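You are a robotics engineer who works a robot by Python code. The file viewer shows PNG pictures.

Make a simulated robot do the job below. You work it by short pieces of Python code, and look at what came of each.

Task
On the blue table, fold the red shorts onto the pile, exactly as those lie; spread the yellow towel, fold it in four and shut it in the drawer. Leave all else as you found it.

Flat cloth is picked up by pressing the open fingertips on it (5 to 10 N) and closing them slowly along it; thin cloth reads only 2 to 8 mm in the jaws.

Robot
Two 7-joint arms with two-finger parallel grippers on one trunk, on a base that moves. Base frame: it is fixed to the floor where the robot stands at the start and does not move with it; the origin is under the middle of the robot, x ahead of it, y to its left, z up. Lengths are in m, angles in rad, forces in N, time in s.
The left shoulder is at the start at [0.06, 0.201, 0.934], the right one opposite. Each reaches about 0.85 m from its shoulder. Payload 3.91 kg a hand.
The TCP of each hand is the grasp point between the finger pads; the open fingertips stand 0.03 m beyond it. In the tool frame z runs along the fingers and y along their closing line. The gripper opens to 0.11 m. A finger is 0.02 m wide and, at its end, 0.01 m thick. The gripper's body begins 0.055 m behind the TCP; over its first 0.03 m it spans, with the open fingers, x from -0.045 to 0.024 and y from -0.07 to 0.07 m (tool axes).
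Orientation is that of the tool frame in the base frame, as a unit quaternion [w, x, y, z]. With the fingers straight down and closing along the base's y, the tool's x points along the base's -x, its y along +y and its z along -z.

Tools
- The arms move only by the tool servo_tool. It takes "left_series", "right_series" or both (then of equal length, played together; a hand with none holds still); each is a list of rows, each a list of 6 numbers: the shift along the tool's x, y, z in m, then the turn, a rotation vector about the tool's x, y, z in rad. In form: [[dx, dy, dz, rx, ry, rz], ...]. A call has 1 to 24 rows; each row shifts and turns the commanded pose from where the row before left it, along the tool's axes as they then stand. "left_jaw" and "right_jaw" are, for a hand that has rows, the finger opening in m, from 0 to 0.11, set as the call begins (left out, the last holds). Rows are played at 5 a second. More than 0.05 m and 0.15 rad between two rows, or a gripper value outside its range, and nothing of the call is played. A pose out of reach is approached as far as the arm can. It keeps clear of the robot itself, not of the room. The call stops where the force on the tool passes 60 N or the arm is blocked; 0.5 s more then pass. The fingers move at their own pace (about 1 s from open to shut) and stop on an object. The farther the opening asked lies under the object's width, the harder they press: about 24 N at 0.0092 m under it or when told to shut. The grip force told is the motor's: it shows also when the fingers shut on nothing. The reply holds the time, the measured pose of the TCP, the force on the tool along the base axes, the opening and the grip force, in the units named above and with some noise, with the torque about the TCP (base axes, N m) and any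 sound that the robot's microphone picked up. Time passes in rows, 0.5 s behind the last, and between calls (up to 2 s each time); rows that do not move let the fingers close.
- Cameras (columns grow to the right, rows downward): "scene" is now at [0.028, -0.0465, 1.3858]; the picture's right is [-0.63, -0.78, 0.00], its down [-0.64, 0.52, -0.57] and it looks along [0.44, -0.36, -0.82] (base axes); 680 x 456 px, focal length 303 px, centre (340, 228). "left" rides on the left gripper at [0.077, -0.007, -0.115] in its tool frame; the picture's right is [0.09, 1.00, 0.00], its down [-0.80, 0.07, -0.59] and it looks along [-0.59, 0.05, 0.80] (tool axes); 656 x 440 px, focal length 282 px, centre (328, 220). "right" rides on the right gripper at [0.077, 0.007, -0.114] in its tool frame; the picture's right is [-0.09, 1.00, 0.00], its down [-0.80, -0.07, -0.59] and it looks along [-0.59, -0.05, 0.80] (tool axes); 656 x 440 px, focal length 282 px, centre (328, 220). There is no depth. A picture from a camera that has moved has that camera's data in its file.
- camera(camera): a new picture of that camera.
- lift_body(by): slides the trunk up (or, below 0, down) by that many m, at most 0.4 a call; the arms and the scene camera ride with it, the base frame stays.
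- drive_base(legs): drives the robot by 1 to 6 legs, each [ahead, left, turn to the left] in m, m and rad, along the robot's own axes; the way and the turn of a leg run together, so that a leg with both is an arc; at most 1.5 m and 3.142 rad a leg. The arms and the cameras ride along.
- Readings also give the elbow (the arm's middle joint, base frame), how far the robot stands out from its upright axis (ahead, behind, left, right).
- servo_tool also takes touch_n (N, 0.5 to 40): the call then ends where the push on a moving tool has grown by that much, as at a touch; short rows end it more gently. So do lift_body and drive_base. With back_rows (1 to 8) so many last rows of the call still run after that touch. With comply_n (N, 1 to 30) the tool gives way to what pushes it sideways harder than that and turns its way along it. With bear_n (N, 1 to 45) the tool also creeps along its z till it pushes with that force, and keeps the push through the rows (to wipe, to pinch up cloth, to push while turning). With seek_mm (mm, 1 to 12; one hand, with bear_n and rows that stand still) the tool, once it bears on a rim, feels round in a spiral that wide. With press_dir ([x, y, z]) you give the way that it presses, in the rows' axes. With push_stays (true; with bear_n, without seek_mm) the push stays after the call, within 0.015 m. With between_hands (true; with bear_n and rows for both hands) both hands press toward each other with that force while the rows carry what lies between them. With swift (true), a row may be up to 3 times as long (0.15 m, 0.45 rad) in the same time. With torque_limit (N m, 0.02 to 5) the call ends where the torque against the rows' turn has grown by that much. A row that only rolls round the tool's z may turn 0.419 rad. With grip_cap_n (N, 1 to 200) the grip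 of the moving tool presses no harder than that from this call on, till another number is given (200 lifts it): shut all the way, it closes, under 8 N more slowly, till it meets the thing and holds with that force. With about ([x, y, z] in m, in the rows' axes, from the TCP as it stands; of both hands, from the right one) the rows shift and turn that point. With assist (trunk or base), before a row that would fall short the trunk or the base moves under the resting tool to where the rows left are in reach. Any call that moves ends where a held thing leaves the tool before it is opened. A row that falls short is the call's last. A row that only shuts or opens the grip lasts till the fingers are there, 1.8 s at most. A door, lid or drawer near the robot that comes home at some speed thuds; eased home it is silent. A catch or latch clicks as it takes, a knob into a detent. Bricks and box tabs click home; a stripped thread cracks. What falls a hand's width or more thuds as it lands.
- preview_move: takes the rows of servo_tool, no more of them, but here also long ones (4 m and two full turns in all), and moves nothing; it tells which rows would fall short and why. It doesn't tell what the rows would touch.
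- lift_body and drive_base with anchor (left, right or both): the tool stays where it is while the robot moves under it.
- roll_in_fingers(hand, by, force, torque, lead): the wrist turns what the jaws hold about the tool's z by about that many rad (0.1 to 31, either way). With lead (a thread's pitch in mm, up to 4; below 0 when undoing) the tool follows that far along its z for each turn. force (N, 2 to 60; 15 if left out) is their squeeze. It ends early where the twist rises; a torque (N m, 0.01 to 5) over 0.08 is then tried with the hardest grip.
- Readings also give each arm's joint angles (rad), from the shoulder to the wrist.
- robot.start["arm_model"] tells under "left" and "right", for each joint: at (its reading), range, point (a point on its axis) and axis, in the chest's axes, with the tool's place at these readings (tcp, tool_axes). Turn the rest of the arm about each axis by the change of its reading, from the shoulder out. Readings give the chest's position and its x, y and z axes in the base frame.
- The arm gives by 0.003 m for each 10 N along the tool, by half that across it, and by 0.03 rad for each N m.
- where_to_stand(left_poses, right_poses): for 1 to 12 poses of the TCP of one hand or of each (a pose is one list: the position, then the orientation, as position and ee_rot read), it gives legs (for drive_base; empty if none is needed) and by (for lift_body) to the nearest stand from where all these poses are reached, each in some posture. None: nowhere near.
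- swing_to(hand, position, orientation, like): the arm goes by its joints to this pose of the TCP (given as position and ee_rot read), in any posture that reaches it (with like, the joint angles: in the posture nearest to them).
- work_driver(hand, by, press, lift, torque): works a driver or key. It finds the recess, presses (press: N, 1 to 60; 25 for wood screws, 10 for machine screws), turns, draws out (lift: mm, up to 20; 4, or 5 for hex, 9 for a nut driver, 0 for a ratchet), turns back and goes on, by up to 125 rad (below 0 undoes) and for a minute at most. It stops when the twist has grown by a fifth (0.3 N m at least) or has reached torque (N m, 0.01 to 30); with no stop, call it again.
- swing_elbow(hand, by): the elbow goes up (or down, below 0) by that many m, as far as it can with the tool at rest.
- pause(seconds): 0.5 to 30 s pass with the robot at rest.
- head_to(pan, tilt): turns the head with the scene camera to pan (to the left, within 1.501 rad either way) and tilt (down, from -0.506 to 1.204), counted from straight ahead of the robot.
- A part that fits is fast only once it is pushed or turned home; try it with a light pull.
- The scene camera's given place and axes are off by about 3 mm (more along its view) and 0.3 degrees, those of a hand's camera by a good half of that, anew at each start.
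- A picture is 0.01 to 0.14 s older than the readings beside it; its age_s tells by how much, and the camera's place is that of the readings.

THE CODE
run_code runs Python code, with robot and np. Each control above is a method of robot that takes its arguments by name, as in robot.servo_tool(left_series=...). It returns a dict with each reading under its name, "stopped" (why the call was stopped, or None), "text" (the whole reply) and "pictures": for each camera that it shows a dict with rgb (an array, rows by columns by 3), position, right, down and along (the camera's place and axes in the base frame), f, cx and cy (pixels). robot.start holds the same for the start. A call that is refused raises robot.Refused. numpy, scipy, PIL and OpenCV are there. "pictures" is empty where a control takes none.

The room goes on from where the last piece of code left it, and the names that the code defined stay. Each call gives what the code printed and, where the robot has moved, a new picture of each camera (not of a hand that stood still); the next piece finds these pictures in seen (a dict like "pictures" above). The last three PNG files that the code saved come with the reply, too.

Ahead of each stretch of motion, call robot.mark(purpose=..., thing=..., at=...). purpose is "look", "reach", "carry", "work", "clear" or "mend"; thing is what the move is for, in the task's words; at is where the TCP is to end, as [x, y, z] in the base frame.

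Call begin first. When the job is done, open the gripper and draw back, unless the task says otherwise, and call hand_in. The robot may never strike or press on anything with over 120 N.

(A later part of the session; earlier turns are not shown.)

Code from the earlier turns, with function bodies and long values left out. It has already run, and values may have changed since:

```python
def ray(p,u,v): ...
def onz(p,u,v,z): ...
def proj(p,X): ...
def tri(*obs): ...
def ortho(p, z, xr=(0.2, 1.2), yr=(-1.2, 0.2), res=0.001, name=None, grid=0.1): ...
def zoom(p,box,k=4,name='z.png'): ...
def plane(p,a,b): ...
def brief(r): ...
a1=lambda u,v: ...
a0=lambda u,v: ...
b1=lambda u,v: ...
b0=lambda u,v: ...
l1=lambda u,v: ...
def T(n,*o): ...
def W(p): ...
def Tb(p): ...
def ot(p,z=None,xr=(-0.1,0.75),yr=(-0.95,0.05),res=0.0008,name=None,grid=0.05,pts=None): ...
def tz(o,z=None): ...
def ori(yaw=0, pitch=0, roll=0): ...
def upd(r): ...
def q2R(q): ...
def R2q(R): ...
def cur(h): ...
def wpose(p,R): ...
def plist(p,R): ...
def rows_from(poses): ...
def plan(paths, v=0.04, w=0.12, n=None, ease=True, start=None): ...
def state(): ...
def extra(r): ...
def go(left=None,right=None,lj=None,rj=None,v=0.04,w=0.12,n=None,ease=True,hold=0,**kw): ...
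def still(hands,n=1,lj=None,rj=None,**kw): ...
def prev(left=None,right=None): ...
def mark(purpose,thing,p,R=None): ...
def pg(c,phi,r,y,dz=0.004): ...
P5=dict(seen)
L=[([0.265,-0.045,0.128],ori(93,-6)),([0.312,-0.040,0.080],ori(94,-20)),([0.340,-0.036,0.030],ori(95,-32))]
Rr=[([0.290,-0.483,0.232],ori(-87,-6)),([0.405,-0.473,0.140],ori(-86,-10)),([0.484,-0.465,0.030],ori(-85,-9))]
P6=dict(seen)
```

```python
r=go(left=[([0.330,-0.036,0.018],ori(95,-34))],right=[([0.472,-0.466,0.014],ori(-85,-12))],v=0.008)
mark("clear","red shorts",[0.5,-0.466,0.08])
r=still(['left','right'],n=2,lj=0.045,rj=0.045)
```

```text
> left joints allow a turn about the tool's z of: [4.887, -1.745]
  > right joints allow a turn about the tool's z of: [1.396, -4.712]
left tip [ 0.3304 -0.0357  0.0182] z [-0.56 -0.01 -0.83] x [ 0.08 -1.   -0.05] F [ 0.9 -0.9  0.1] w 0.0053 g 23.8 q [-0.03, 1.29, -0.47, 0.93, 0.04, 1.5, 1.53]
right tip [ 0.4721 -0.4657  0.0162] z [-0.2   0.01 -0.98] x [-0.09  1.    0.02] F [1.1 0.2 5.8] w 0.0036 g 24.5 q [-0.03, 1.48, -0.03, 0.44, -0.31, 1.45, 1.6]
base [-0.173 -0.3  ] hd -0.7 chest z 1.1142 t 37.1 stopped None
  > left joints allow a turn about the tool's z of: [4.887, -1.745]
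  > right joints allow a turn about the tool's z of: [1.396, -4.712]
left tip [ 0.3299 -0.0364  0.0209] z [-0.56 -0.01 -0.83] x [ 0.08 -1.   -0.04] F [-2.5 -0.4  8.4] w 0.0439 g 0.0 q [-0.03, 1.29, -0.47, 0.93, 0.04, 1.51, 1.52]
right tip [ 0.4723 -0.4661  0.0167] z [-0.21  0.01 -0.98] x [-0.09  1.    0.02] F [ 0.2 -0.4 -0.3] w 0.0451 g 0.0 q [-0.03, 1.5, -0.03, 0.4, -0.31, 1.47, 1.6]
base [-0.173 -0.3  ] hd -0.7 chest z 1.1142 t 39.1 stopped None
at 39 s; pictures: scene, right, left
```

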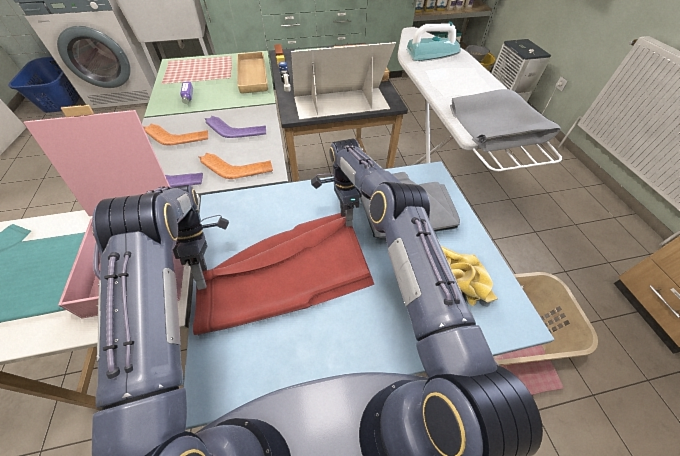

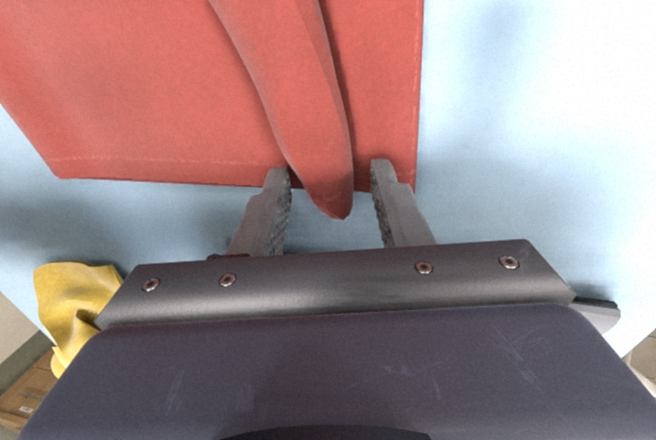

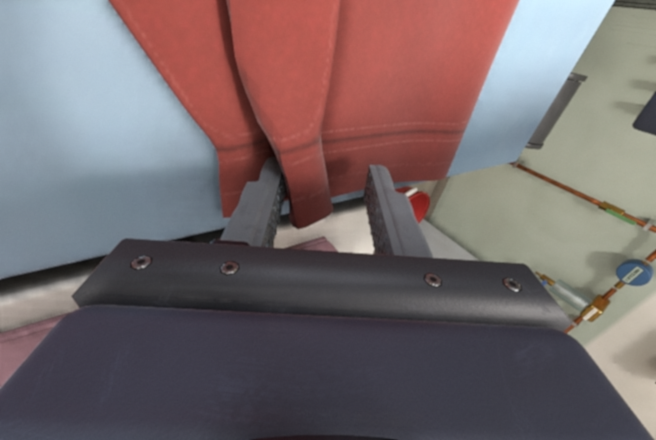

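```python
L=[([0.345,-0.036,0.024],ori(95,-18)),([0.385,-0.033,0.022],ori(95,0)),([0.425,-0.030,0.024],ori(95,5))]
Rr=[([0.492,-0.464,0.017],ori(-85,-2)),([0.53,-0.461,0.017],ori(-85,8)),([0.57,-0.458,0.021],ori(-85,18))]
prev(left=L,right=Rr)
mark("work","red shorts",Rr[-1][0])
r=go(left=L,right=Rr,v=0.015)
```

```text
every row is in reach
  > left joints allow a turn about the tool's z of: [5.061, -1.92]
  > right joints allow a turn about the tool's z of: [1.396, -4.887]
left tip [ 0.4252 -0.0298  0.0212] z [ 0.09  0.01 -1.  ] x [ 0.09 -1.   -0.  ] F [-0.2 -0.1  0.3] w 0.0454 g 0.1 q [-0.09, 1.06, -0.45, 1.29, 0.07, 0.69, 1.48]
right tip [ 0.5691 -0.4577  0.0178] z [ 0.31  0.   -0.95] x [-0.08  1.   -0.03] F [-0.5  1.2  0. ] w 0.0451 g 0.0 q [-0.06, 1.39, -0.08, 0.67, -0.37, 0.81, 1.7]
base [-0.173 -0.3  ] hd -0.7 chest z 1.1142 t 41.6 stopped None
at 42 s; pictures: scene, right, left
```

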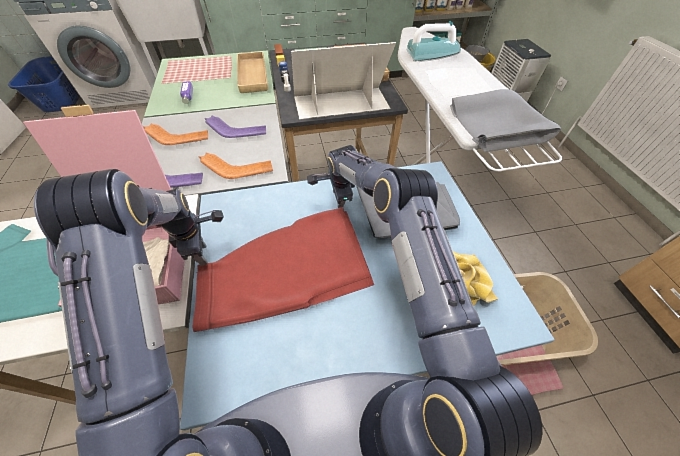

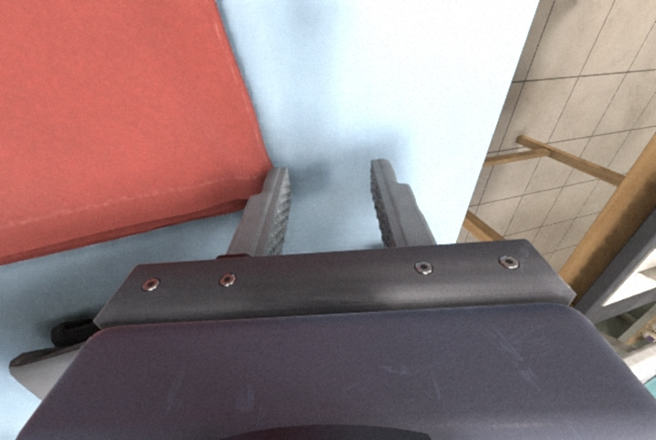

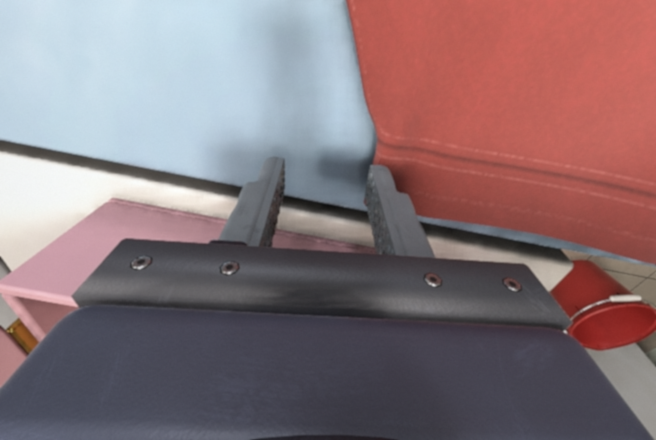

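```python
P7=dict(seen)
ot(P7['scene'],z=0.81,xr=(0.05,0.65),yr=(-0.6,0.05),res=0.0005,name='a.png')
ot(P7['left'],z=0.81,xr=(0.15,0.55),yr=(-0.25,0.05),res=0.0005,name='b.png')
```

```text
at 42 s; pictures: a.png, b.png
```

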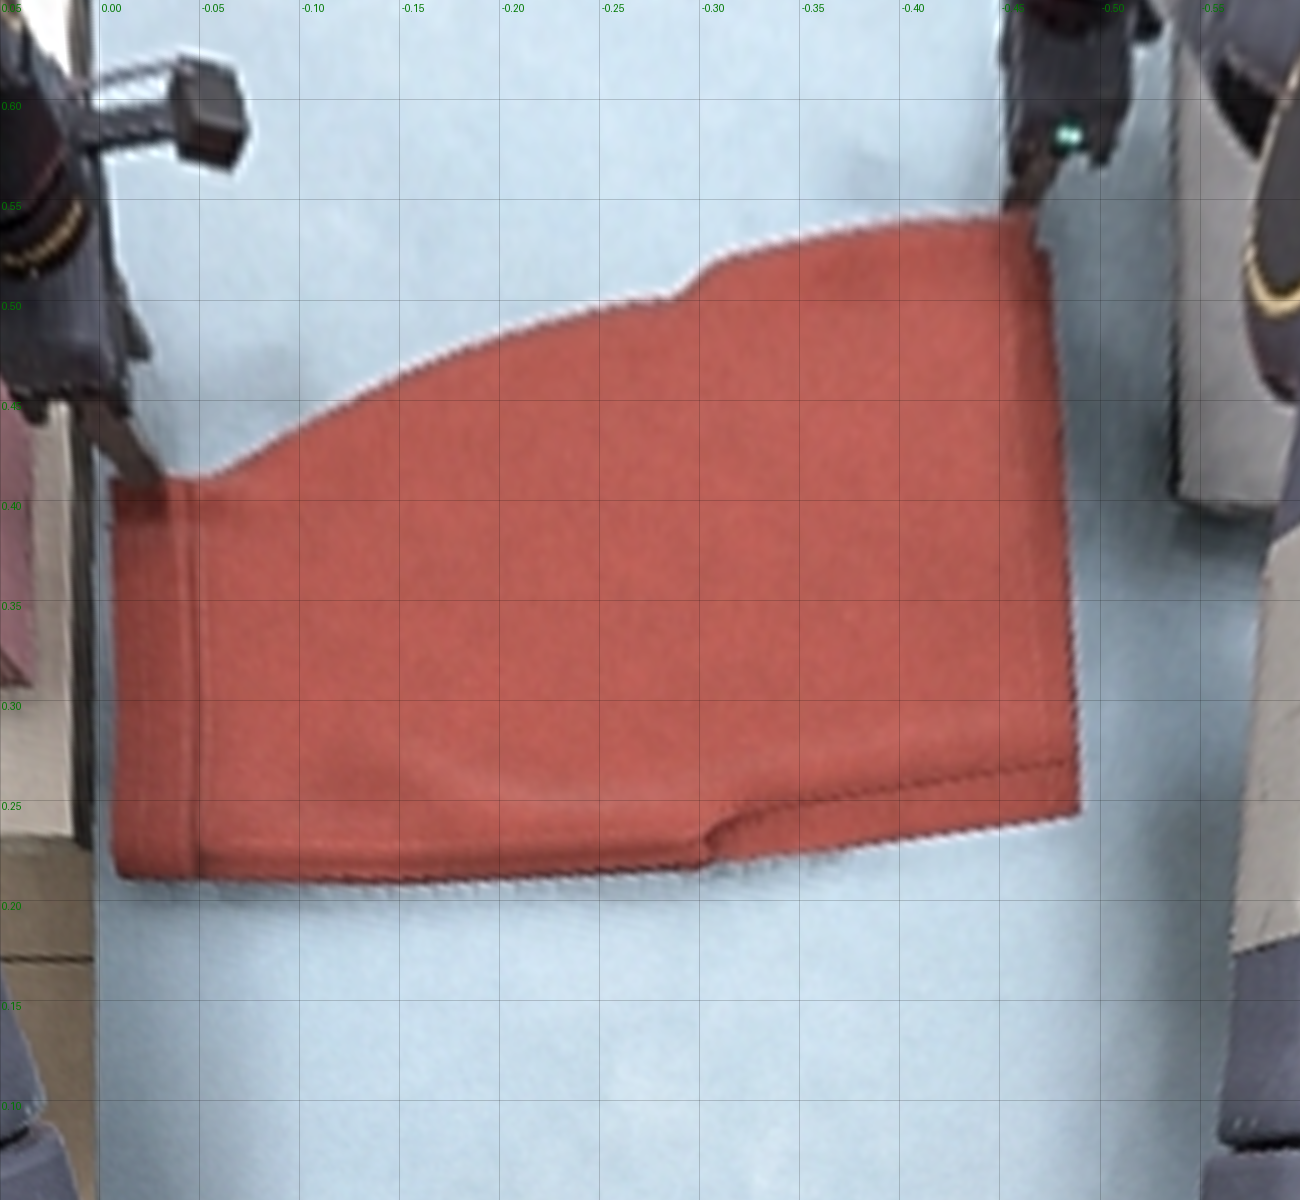

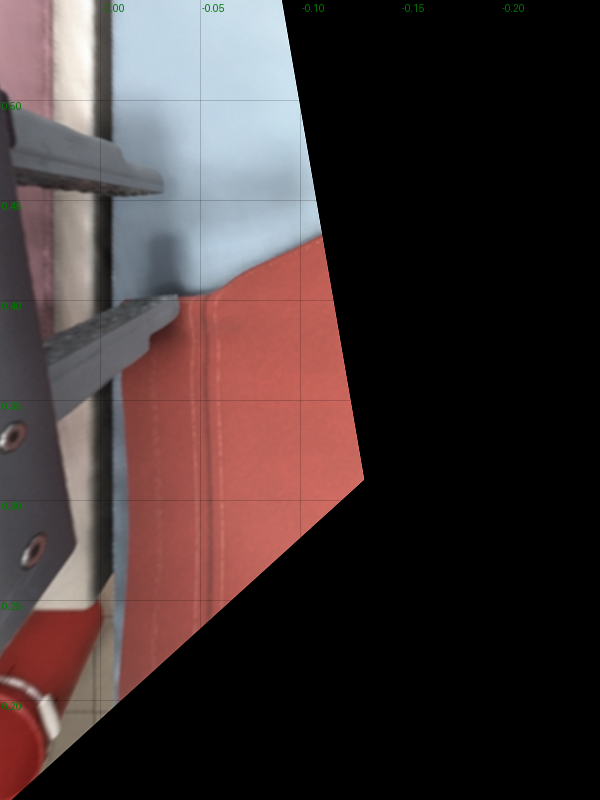

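```python
L=[([0.43,-0.04,0.07],ori(88,3)),([0.31,-0.17,0.10],ori(45,0)),([0.245,-0.283,0.05],ori(2.5,0))]
Rr=[([0.575,-0.452,0.07],ori(-80,18)),([0.51,-0.37,0.10],ori(-40,8)),([0.452,-0.274,0.05],ori(2.5,0))]
prev(left=L,right=Rr)
mark("reach","red shorts",[0.452,-0.274,0.006])
r=go(left=L,right=Rr,lj=0.075,rj=0.075)
```

```text
every row is in reach
  > left joints allow a turn about the tool's z of: [4.363, -3.316]
  > right joints allow a turn about the tool's z of: [2.618, -3.665]
left tip [ 0.2442 -0.2837  0.0509] z [-0.   -0.01 -1.  ] x [-1.   -0.05  0.  ] F [-0.2  0.1 -0.1] w 0.0754 g 0.1 q [-0.54, 0.94, -0.15, 1.82, -0.36, 0.56, 0.82]
right tip [ 0.4517 -0.2739  0.049 ] z [ 0.01 -0.   -1.  ] x [-1.   -0.04 -0.01] F [0.1 0.1 0. ] w 0.0752 g 0.1 q [-0.29, 1.4, 0.18, 0.74, -0.56, 1.18, 0.54]
base [-0.173 -0.3  ] hd -0.7 chest z 1.1148 t 45.2 stopped None
at 45 s; pictures: scene, right, left
```

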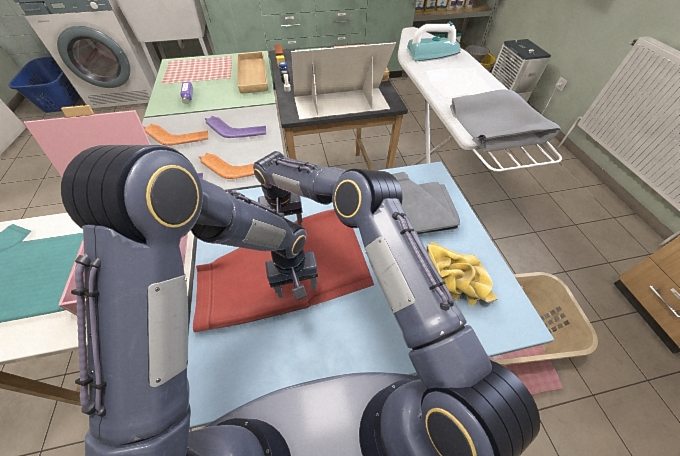

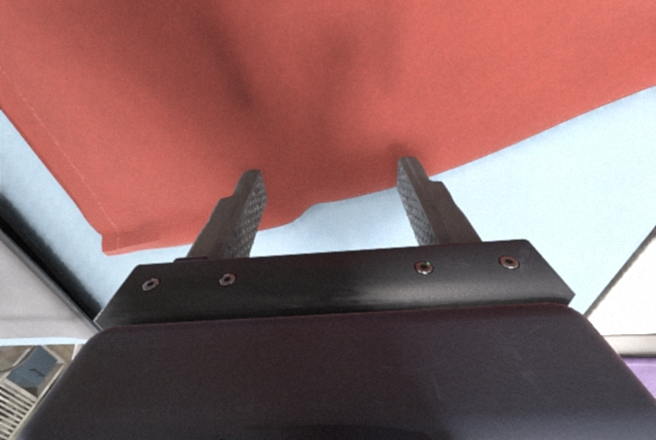

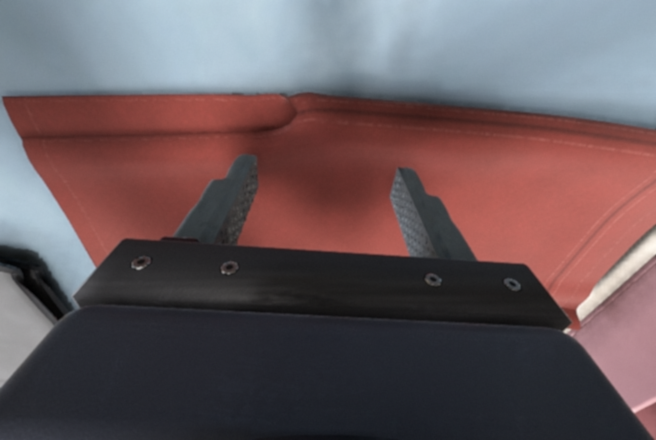

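```python
P8=dict(seen)
ot(P8['left'],z=0.81,xr=(0.15,0.45),yr=(-0.55,0.05),res=0.0005,name='a.png',pts=[(0.245,-0.283+d) for d in (-0.0425,0,0.0425)])
ot(P8['right'],z=0.81,xr=(0.33,0.63),yr=(-0.55,0.05),res=0.0005,name='b.png',pts=[(0.452,-0.274+d) for d in (-0.0425,0,0.0425)])
```

```text
at 45 s; pictures: a.png, b.png
```

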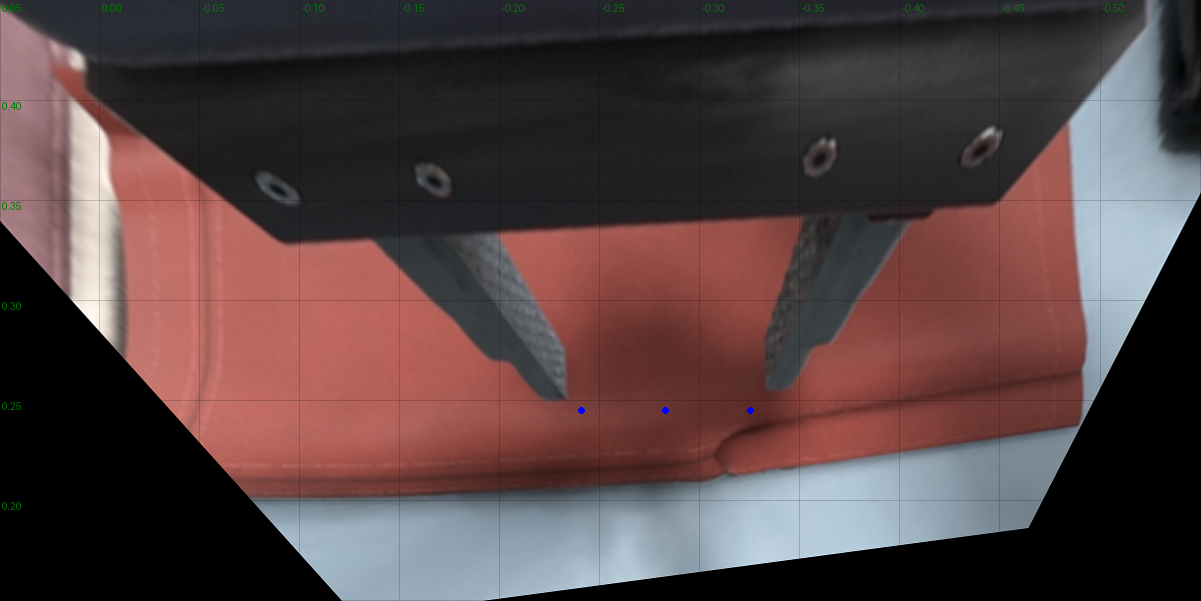

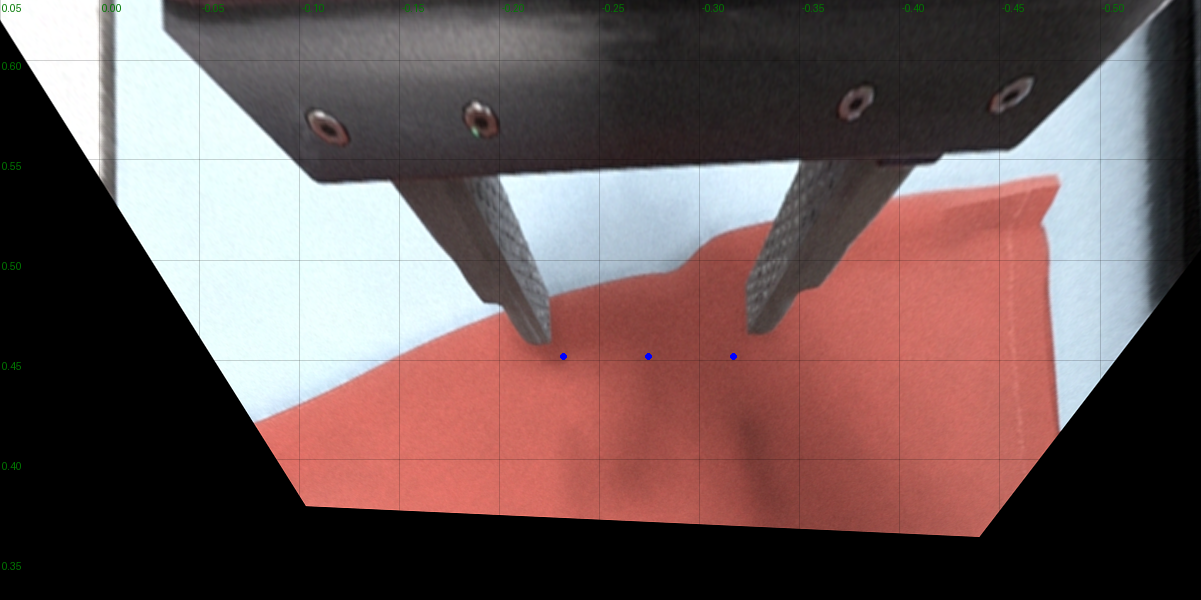

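```python
r=go(left=[([0.251,-0.283,0.016],ori(2.5))],right=[([0.447,-0.275,0.016],ori(2.5))],v=0.02)
mark("work","red shorts",[0.447,-0.275,0.006])
r=still(['left','right'],n=6,bear_n=8)
r=still(['left','right'],n=8,lj=0.0,rj=0.0,bear_n=8,grip_cap_n=7.5)
```

```text
> left joints allow a turn about the tool's z of: [4.363, -3.316]
  > right joints allow a turn about the tool's z of: [2.618, -3.665]
left tip [ 0.251  -0.2823  0.0163] z [ 0.  0. -1.] x [-1.   -0.05  0.  ] F [-0.2  0.1  0.1] w 0.0754 g 0.1 q [-0.52, 1.04, -0.17, 1.78, -0.37, 0.5, 0.82]
right tip [ 0.4466 -0.2753  0.0161] z [-0. -0. -1.] x [-1.   -0.04  0.  ] F [0. 0. 0.] w 0.0752 g 0.2 q [-0.28, 1.45, 0.17, 0.74, -0.56, 1.14, 0.54]
base [-0.173 -0.3  ] hd -0.7 chest z 1.1148 t 46.6 stopped None
  > left joints allow a turn about the tool's z of: [4.363, -3.316]
  > right joints allow a turn about the tool's z of: [2.618, -3.665]
left tip [ 0.2511 -0.2827  0.0044] z [ 0. -0. -1.] x [-1.   -0.05 -0.  ] F [-0.7  0.9  8.6] w 0.0754 g 0.0 q [-0.52, 1.07, -0.17, 1.77, -0.38, 0.48, 0.83]
right tip [ 0.4469 -0.2753  0.0055] z [-0.  0. -1.] x [-1.   -0.04  0.  ] F [-1.4  0.   7.7] w 0.075 g 0.1 q [-0.27, 1.48, 0.16, 0.72, -0.56, 1.13, 0.53]
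base [-0.173 -0.3  ] hd -0.7 chest z 1.115 t 48.2 stopped None
  > left joints allow a turn about the tool's z of: [4.363, -3.316]
  > right joints allow a turn about the tool's z of: [2.618, -3.665]
left tip [ 0.2521 -0.2825  0.0046] z [ 0.  0. -1.] x [-1.   -0.04 -0.  ] F [-0.6  0.4  6.4] w 0.013 g 7.0 q [-0.52, 1.07, -0.17, 1.77, -0.38, 0.48, 0.82]
right tip [ 0.447  -0.2751  0.0063] z [-0.  0. -1.] x [-1.   -0.05  0.  ] F [ 0.4 -0.1  8.3] w 0.0155 g 5.9 q [-0.27, 1.47, 0.16, 0.73, -0.55, 1.12, 0.53]
base [-0.173 -0.3  ] hd -0.7 chest z 1.1148 t 55.0 stopped None
at 55 s; pictures: scene, right, left
```

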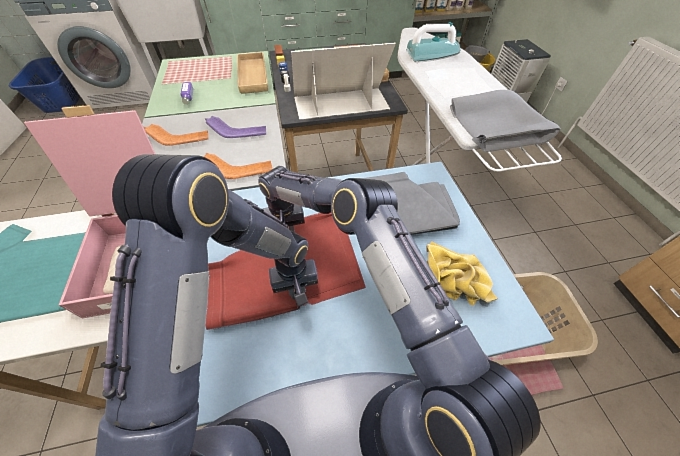

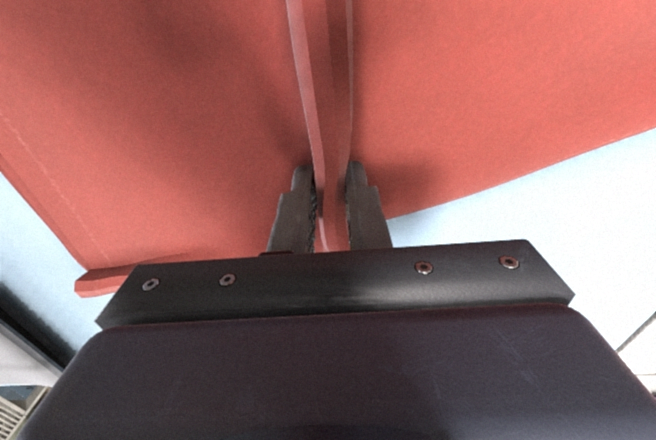

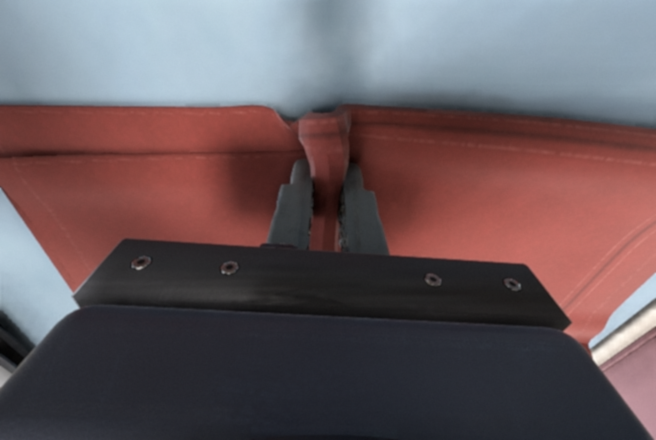

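```python
r=still(['left','right'],n=1,lj=0.0,rj=0.0,grip_cap_n=200)
mark("carry","red shorts",[0.40,-0.775,0.05])
r=go(left=[([0.251,-0.283,0.13],ori(2.5))],right=[([0.447,-0.275,0.13],ori(2.5))],v=0.022)
```

```text
> left joints allow a turn about the tool's z of: [4.363, -3.316]
  > right joints allow a turn about the tool's z of: [2.618, -3.665]
left tip [ 0.2519 -0.2825  0.0046] z [ 0.  0. -1.] x [-1.   -0.04 -0.  ] F [-0.4  2.1  7.2] w 0.0107 g 24.5 q [-0.52, 1.07, -0.18, 1.77, -0.38, 0.48, 0.82]
right tip [ 0.4471 -0.2755  0.0072] z [ 0.  0. -1.] x [-1.   -0.05  0.  ] F [-0.6 -1.3 10. ] w 0.0115 g 22.8 q [-0.27, 1.47, 0.16, 0.73, -0.56, 1.12, 0.53]
base [-0.173 -0.3  ] hd -0.7 chest z 1.1149 t 56.2 stopped None
  > left joints allow a turn about the tool's z of: [4.363, -3.316]
  > right joints allow a turn about the tool's z of: [2.618, -3.665]
left tip [ 0.2513 -0.2825  0.1271] z [-0.01  0.   -1.  ] x [-1.   -0.05  0.01] F [ 0.5  0.4 -1.3] w 0.0105 g 23.8 q [-0.58, 0.78, -0.13, 1.78, -0.32, 0.78, 0.78]
right tip [ 0.4471 -0.2743  0.1255] z [-0.  0. -1.] x [-1.   -0.04  0.  ] F [-0.5 -0.1 -0.9] w 0.0097 g 17.4 q [-0.33, 1.27, 0.18, 0.75, -0.51, 1.3, 0.53]
base [-0.173 -0.3  ] hd -0.7 chest z 1.1148 t 58.5 stopped None
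at 59 s; pictures: scene, right, left
```

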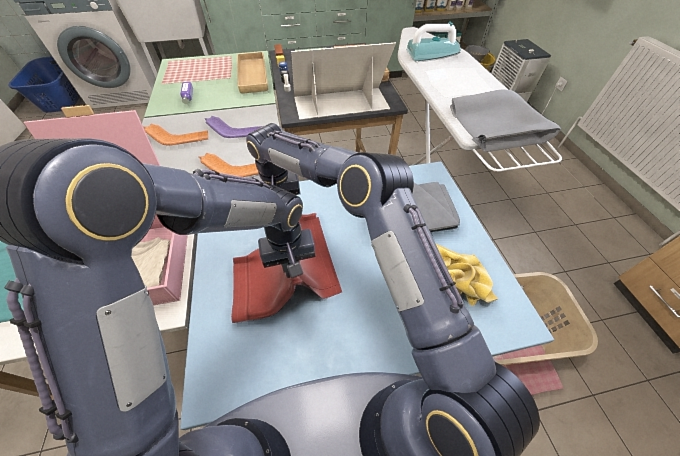

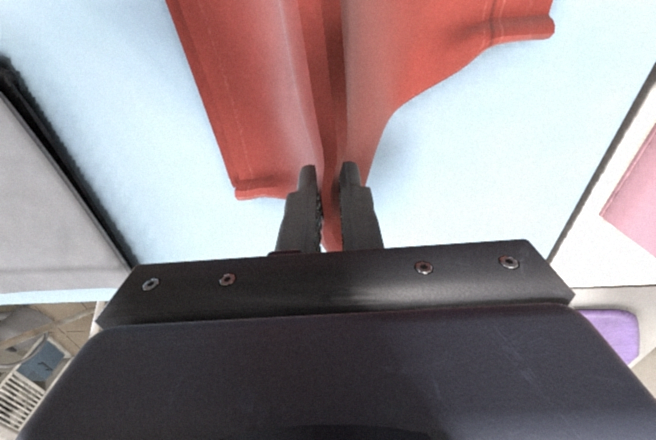

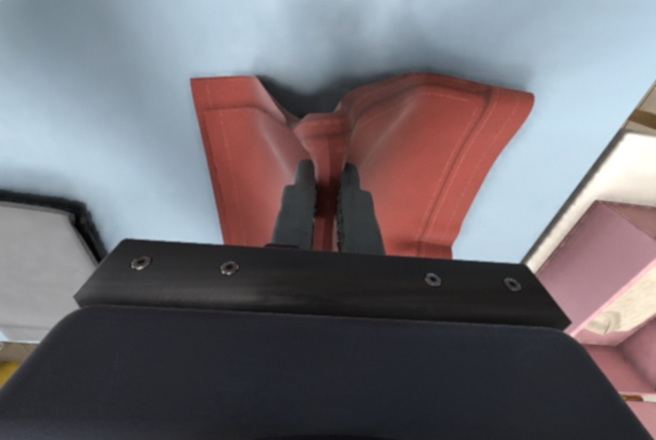

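```python
def pair(cx,cy,z,yaw,pitch=0,d=0.197):
    u=np.array([np.cos(np.radians(yaw)),np.sin(np.radians(yaw))])*d/2
    return ([cx-u[0],cy-u[1],z],ori(yaw,pitch)),([cx+u[0],cy+u[1],z],ori(yaw,pitch))
Wp=[pair(0.345,-0.282,0.235,0),pair(0.345,-0.31,0.305,-22,3),pair(0.365,-0.36,0.33,-58,12),pair(0.41,-0.41,0.33,-90,22)]
L=[w[0] for w in Wp];Rr=[w[1] for w in Wp]
prev(left=L,right=Rr)
r=go(left=L,right=Rr,v=0.028,w=0.1)
```

```text
every row is in reach
  > left joints allow a turn about the tool's z of: [2.269, -4.538]
  > right joints allow a turn about the tool's z of: [2.094, -5.061]
left tip [ 0.4095 -0.313   0.3299] z [ 0.38 -0.   -0.93] x [ 0.  1. -0.] F [-0.4 -0.7 -1.4] w 0.0103 g 23.6 q [-0.49, 0.71, 0.15, 1.22, -0.66, 1.15, -0.78]
right tip [ 0.4111 -0.5091  0.3298] z [ 0.37 -0.   -0.93] x [-0.  1. -0.] F [ 0.2  2.3 -1.6] w 0.0084 g 24.6 q [-0.27, 0.44, -0.13, 1.41, -0.39, 0.99, 1.82]
base [-0.173 -0.3  ] hd -0.7 chest z 1.1139 t 63.5 stopped None
at 64 s; pictures: scene, right, left
```

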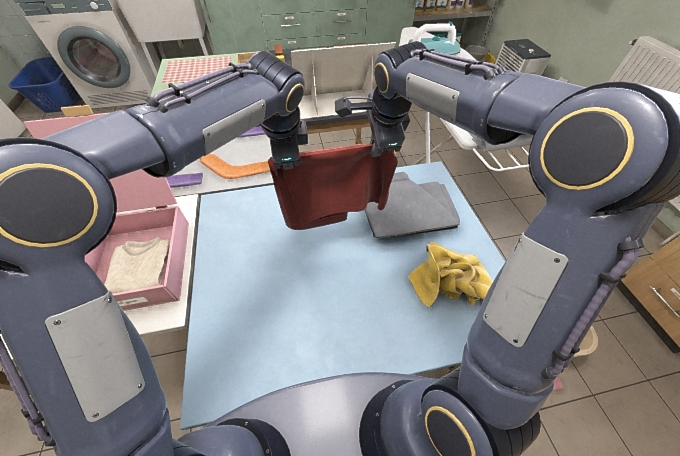

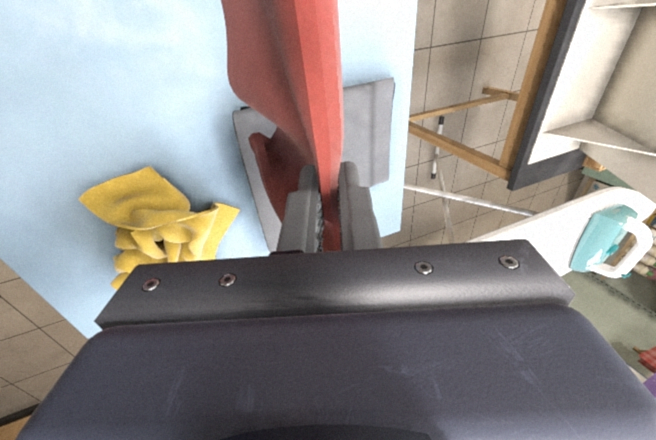

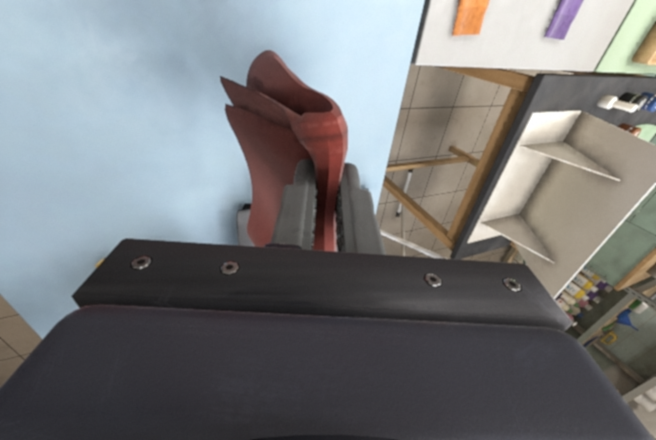

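```python
r=upd(robot.drive_base(legs=[[0.022,-0.255,0.012]]));extra(r);state()
```

```text
left tip [ 0.4313 -0.5528  0.3301] z [ 0.38  0.   -0.93] x [-0.02  1.   -0.01] F [ 0.  -1.  -0.8] w 0.0103 g 24.1 q [-0.48, 0.71, 0.15, 1.22, -0.66, 1.15, -0.78]
right tip [ 0.4354 -0.7492  0.3304] z [ 0.37  0.   -0.93] x [-0.02  1.   -0.01] F [-0.   3.  -1.2] w 0.0084 g 23.9 q [-0.27, 0.44, -0.13, 1.41, -0.4, 0.99, 1.82]
base [-0.153 -0.547] hd 0.4 chest z 1.114 t 66.5 stopped None
at 67 s; pictures: scene, right, left
```

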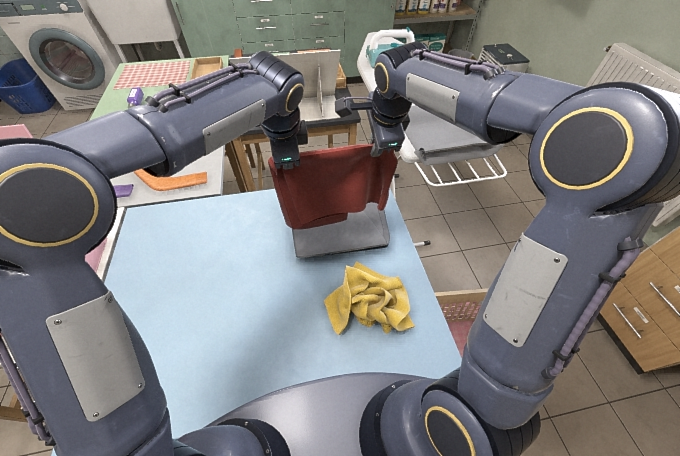

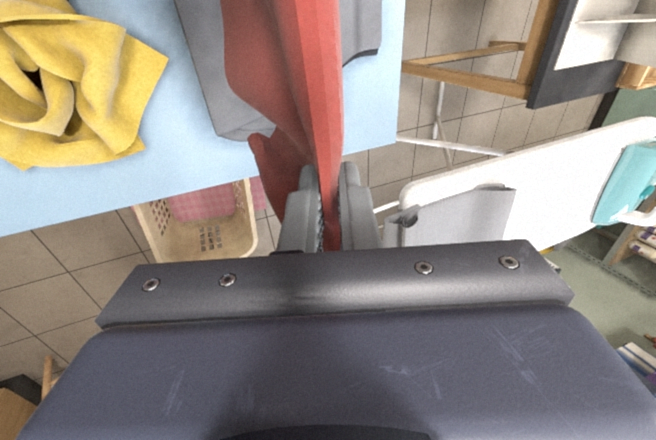

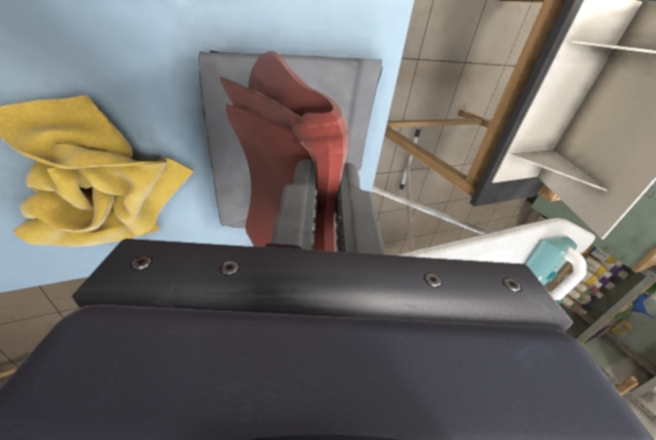

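```python
P9=dict(seen)
zoom(P9['scene'],(250,120,430,280),7,'a.png')
zoom(P9['left'],(180,30,400,260),5,'b.png')
print(Tb(T('pile far left',(P9['left'],381,60),(P5['right'],625,104),b1(122,212))))
print(Tb(T('pile near left',(P9['left'],199,54),(P5['right'],419,122),b1(340,795))))
print(Tb(T('waist left bottom',(P9['left'],270,51),(P9['scene'],291,229))))
Wp=[pair(0.53,-0.665,0.32,-90,35),pair(0.645,-0.67,0.29,-90,48),pair(0.53,-0.67,0.165,-90,48),pair(0.405,-0.67,0.06,-90,48)]
prev(left=[w[0] for w in Wp],right=[w[1] for w in Wp])
```

```text
pile far left [ 1.0162 -0.448   0.8485] [[0.2, -1.2], [1.1, 2.2], [-0.1, 0.6]]
[ 0.62891396 -0.52608022  0.84846854]
pile near left [ 0.7698 -0.4944  0.8435] [[-0.9, -1.6], [1.3, 0.2], [0.5, 0.2]]
[ 0.37830599 -0.53290163  0.84346125]
waist left bottom [ 0.8492 -0.4756  0.8692] [[1.0, 3.4], [-1.1, 0.5]]
[ 0.45968834 -0.52695618  0.86917719]
every row is in reach
at 68 s; pictures: scene, a.png, b.png
```

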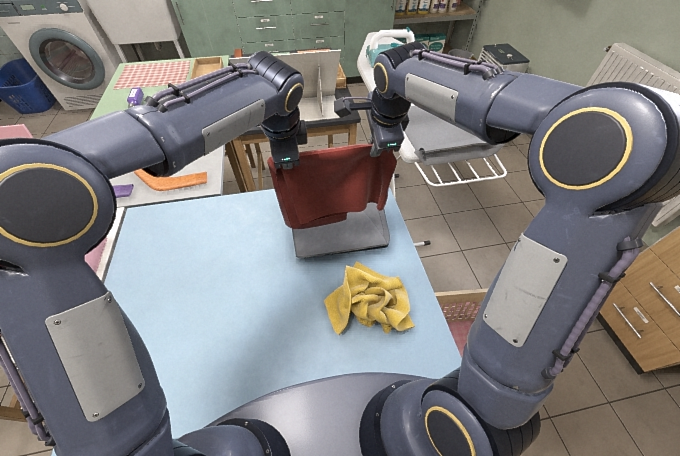

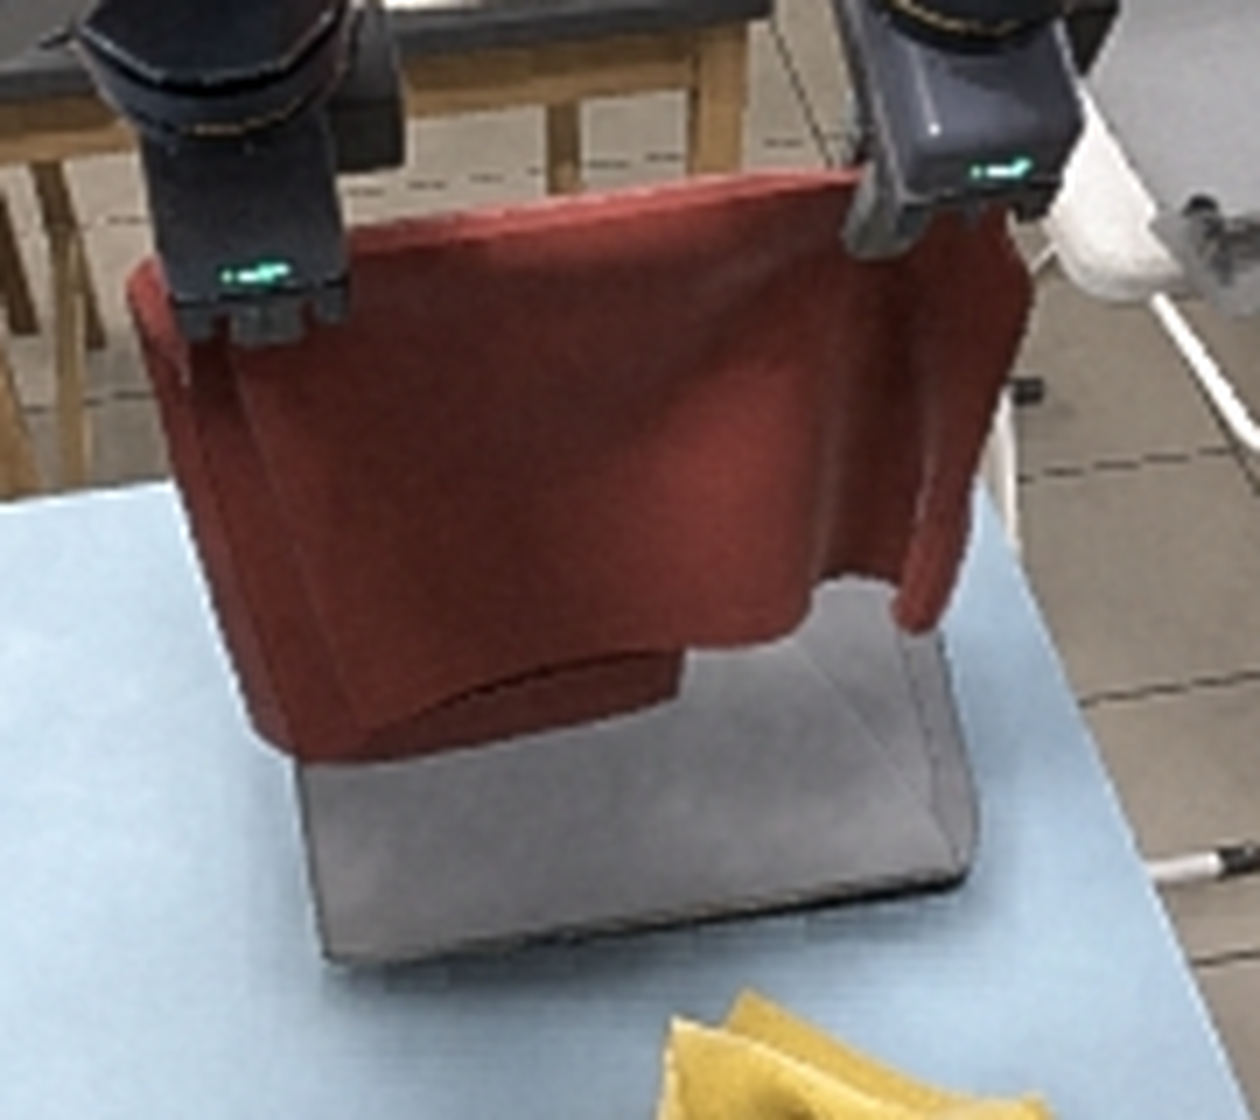

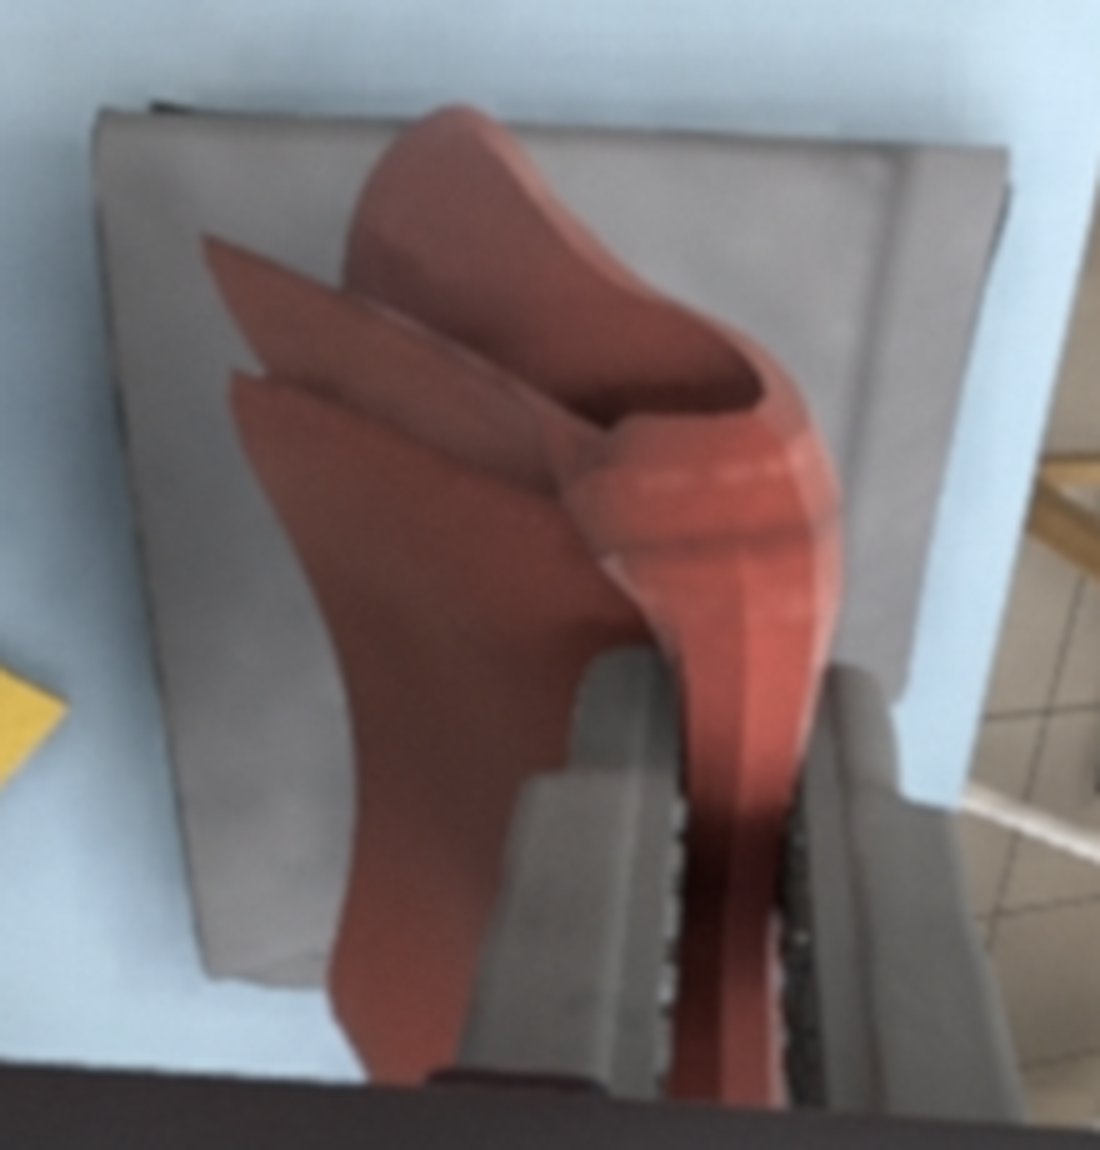

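```python
Wp=[pair(0.52,-0.662,0.328,-90,35),pair(0.605,-0.668,0.305,-90,46),pair(0.575,-0.668,0.262,-90,48),pair(0.50,-0.668,0.182,-90,48)]
r=go(left=[w[0] for w in Wp],right=[w[1] for w in Wp],v=0.022,w=0.08)
```

```text
> left joints allow a turn about the tool's z of: [3.142, -5.061]
  > right joints allow a turn about the tool's z of: [4.189, -2.269]
left tip [ 0.5004 -0.5715  0.1827] z [ 0.74  0.   -0.67] x [-0.  1.  0.] F [-0.1 -2.4 -0.6] w 0.0101 g 24.5 q [-0.8, 1.02, -0.47, 1.52, -1.33, 0.3, 0.16]
right tip [ 0.5008 -0.7678  0.1816] z [ 0.74  0.   -0.67] x [-0.  1.  0.] F [-0.6  4.4 -0.6] w 0.0082 g 24.5 q [-0.4, 0.75, -0.58, 1.76, -0.41, -0.14, 1.97]
base [-0.153 -0.547] hd 0.4 chest z 1.1145 t 71.7 stopped None
at 72 s; pictures: scene, right, left
```

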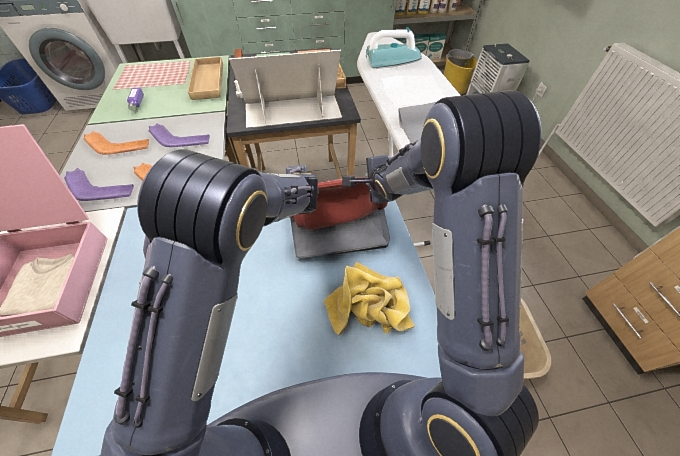

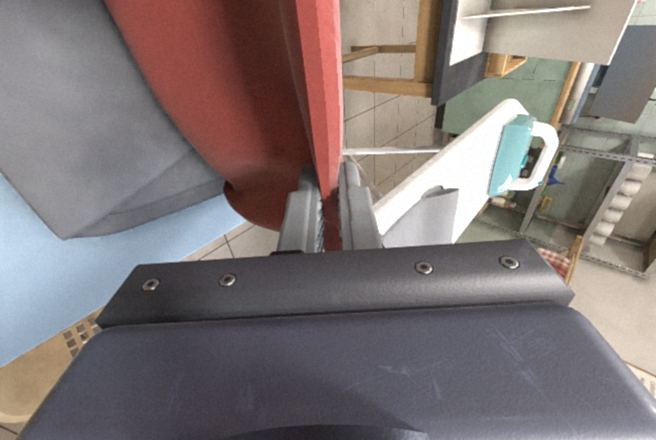

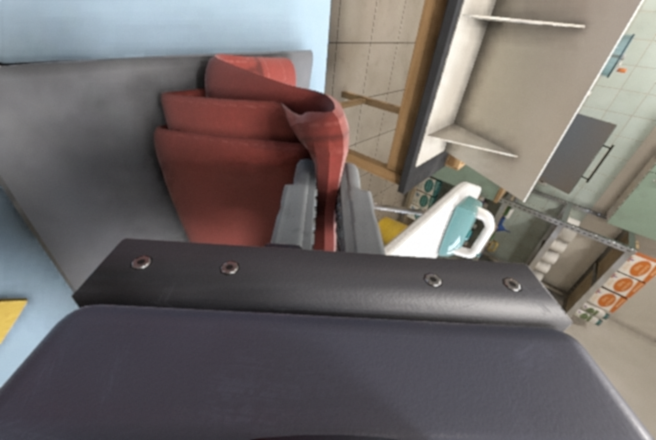

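```python
P10=dict(seen)
zoom(P10['left'],(120,30,400,260),5,'a.png')
zoom(P10['scene'],(270,160,410,280),8,'b.png')
print('red waist',tz((P10['left'],293,59),0.855),'pile corner',tz((P10['left'],312,52),0.847), 'red left',tz((P10['left'],215,55),0.86))
```

```text
red waist [ 0.589 -0.532] pile corner [ 0.621 -0.528] red left [ 0.509 -0.526]
at 72 s; pictures: a.png, b.png
```

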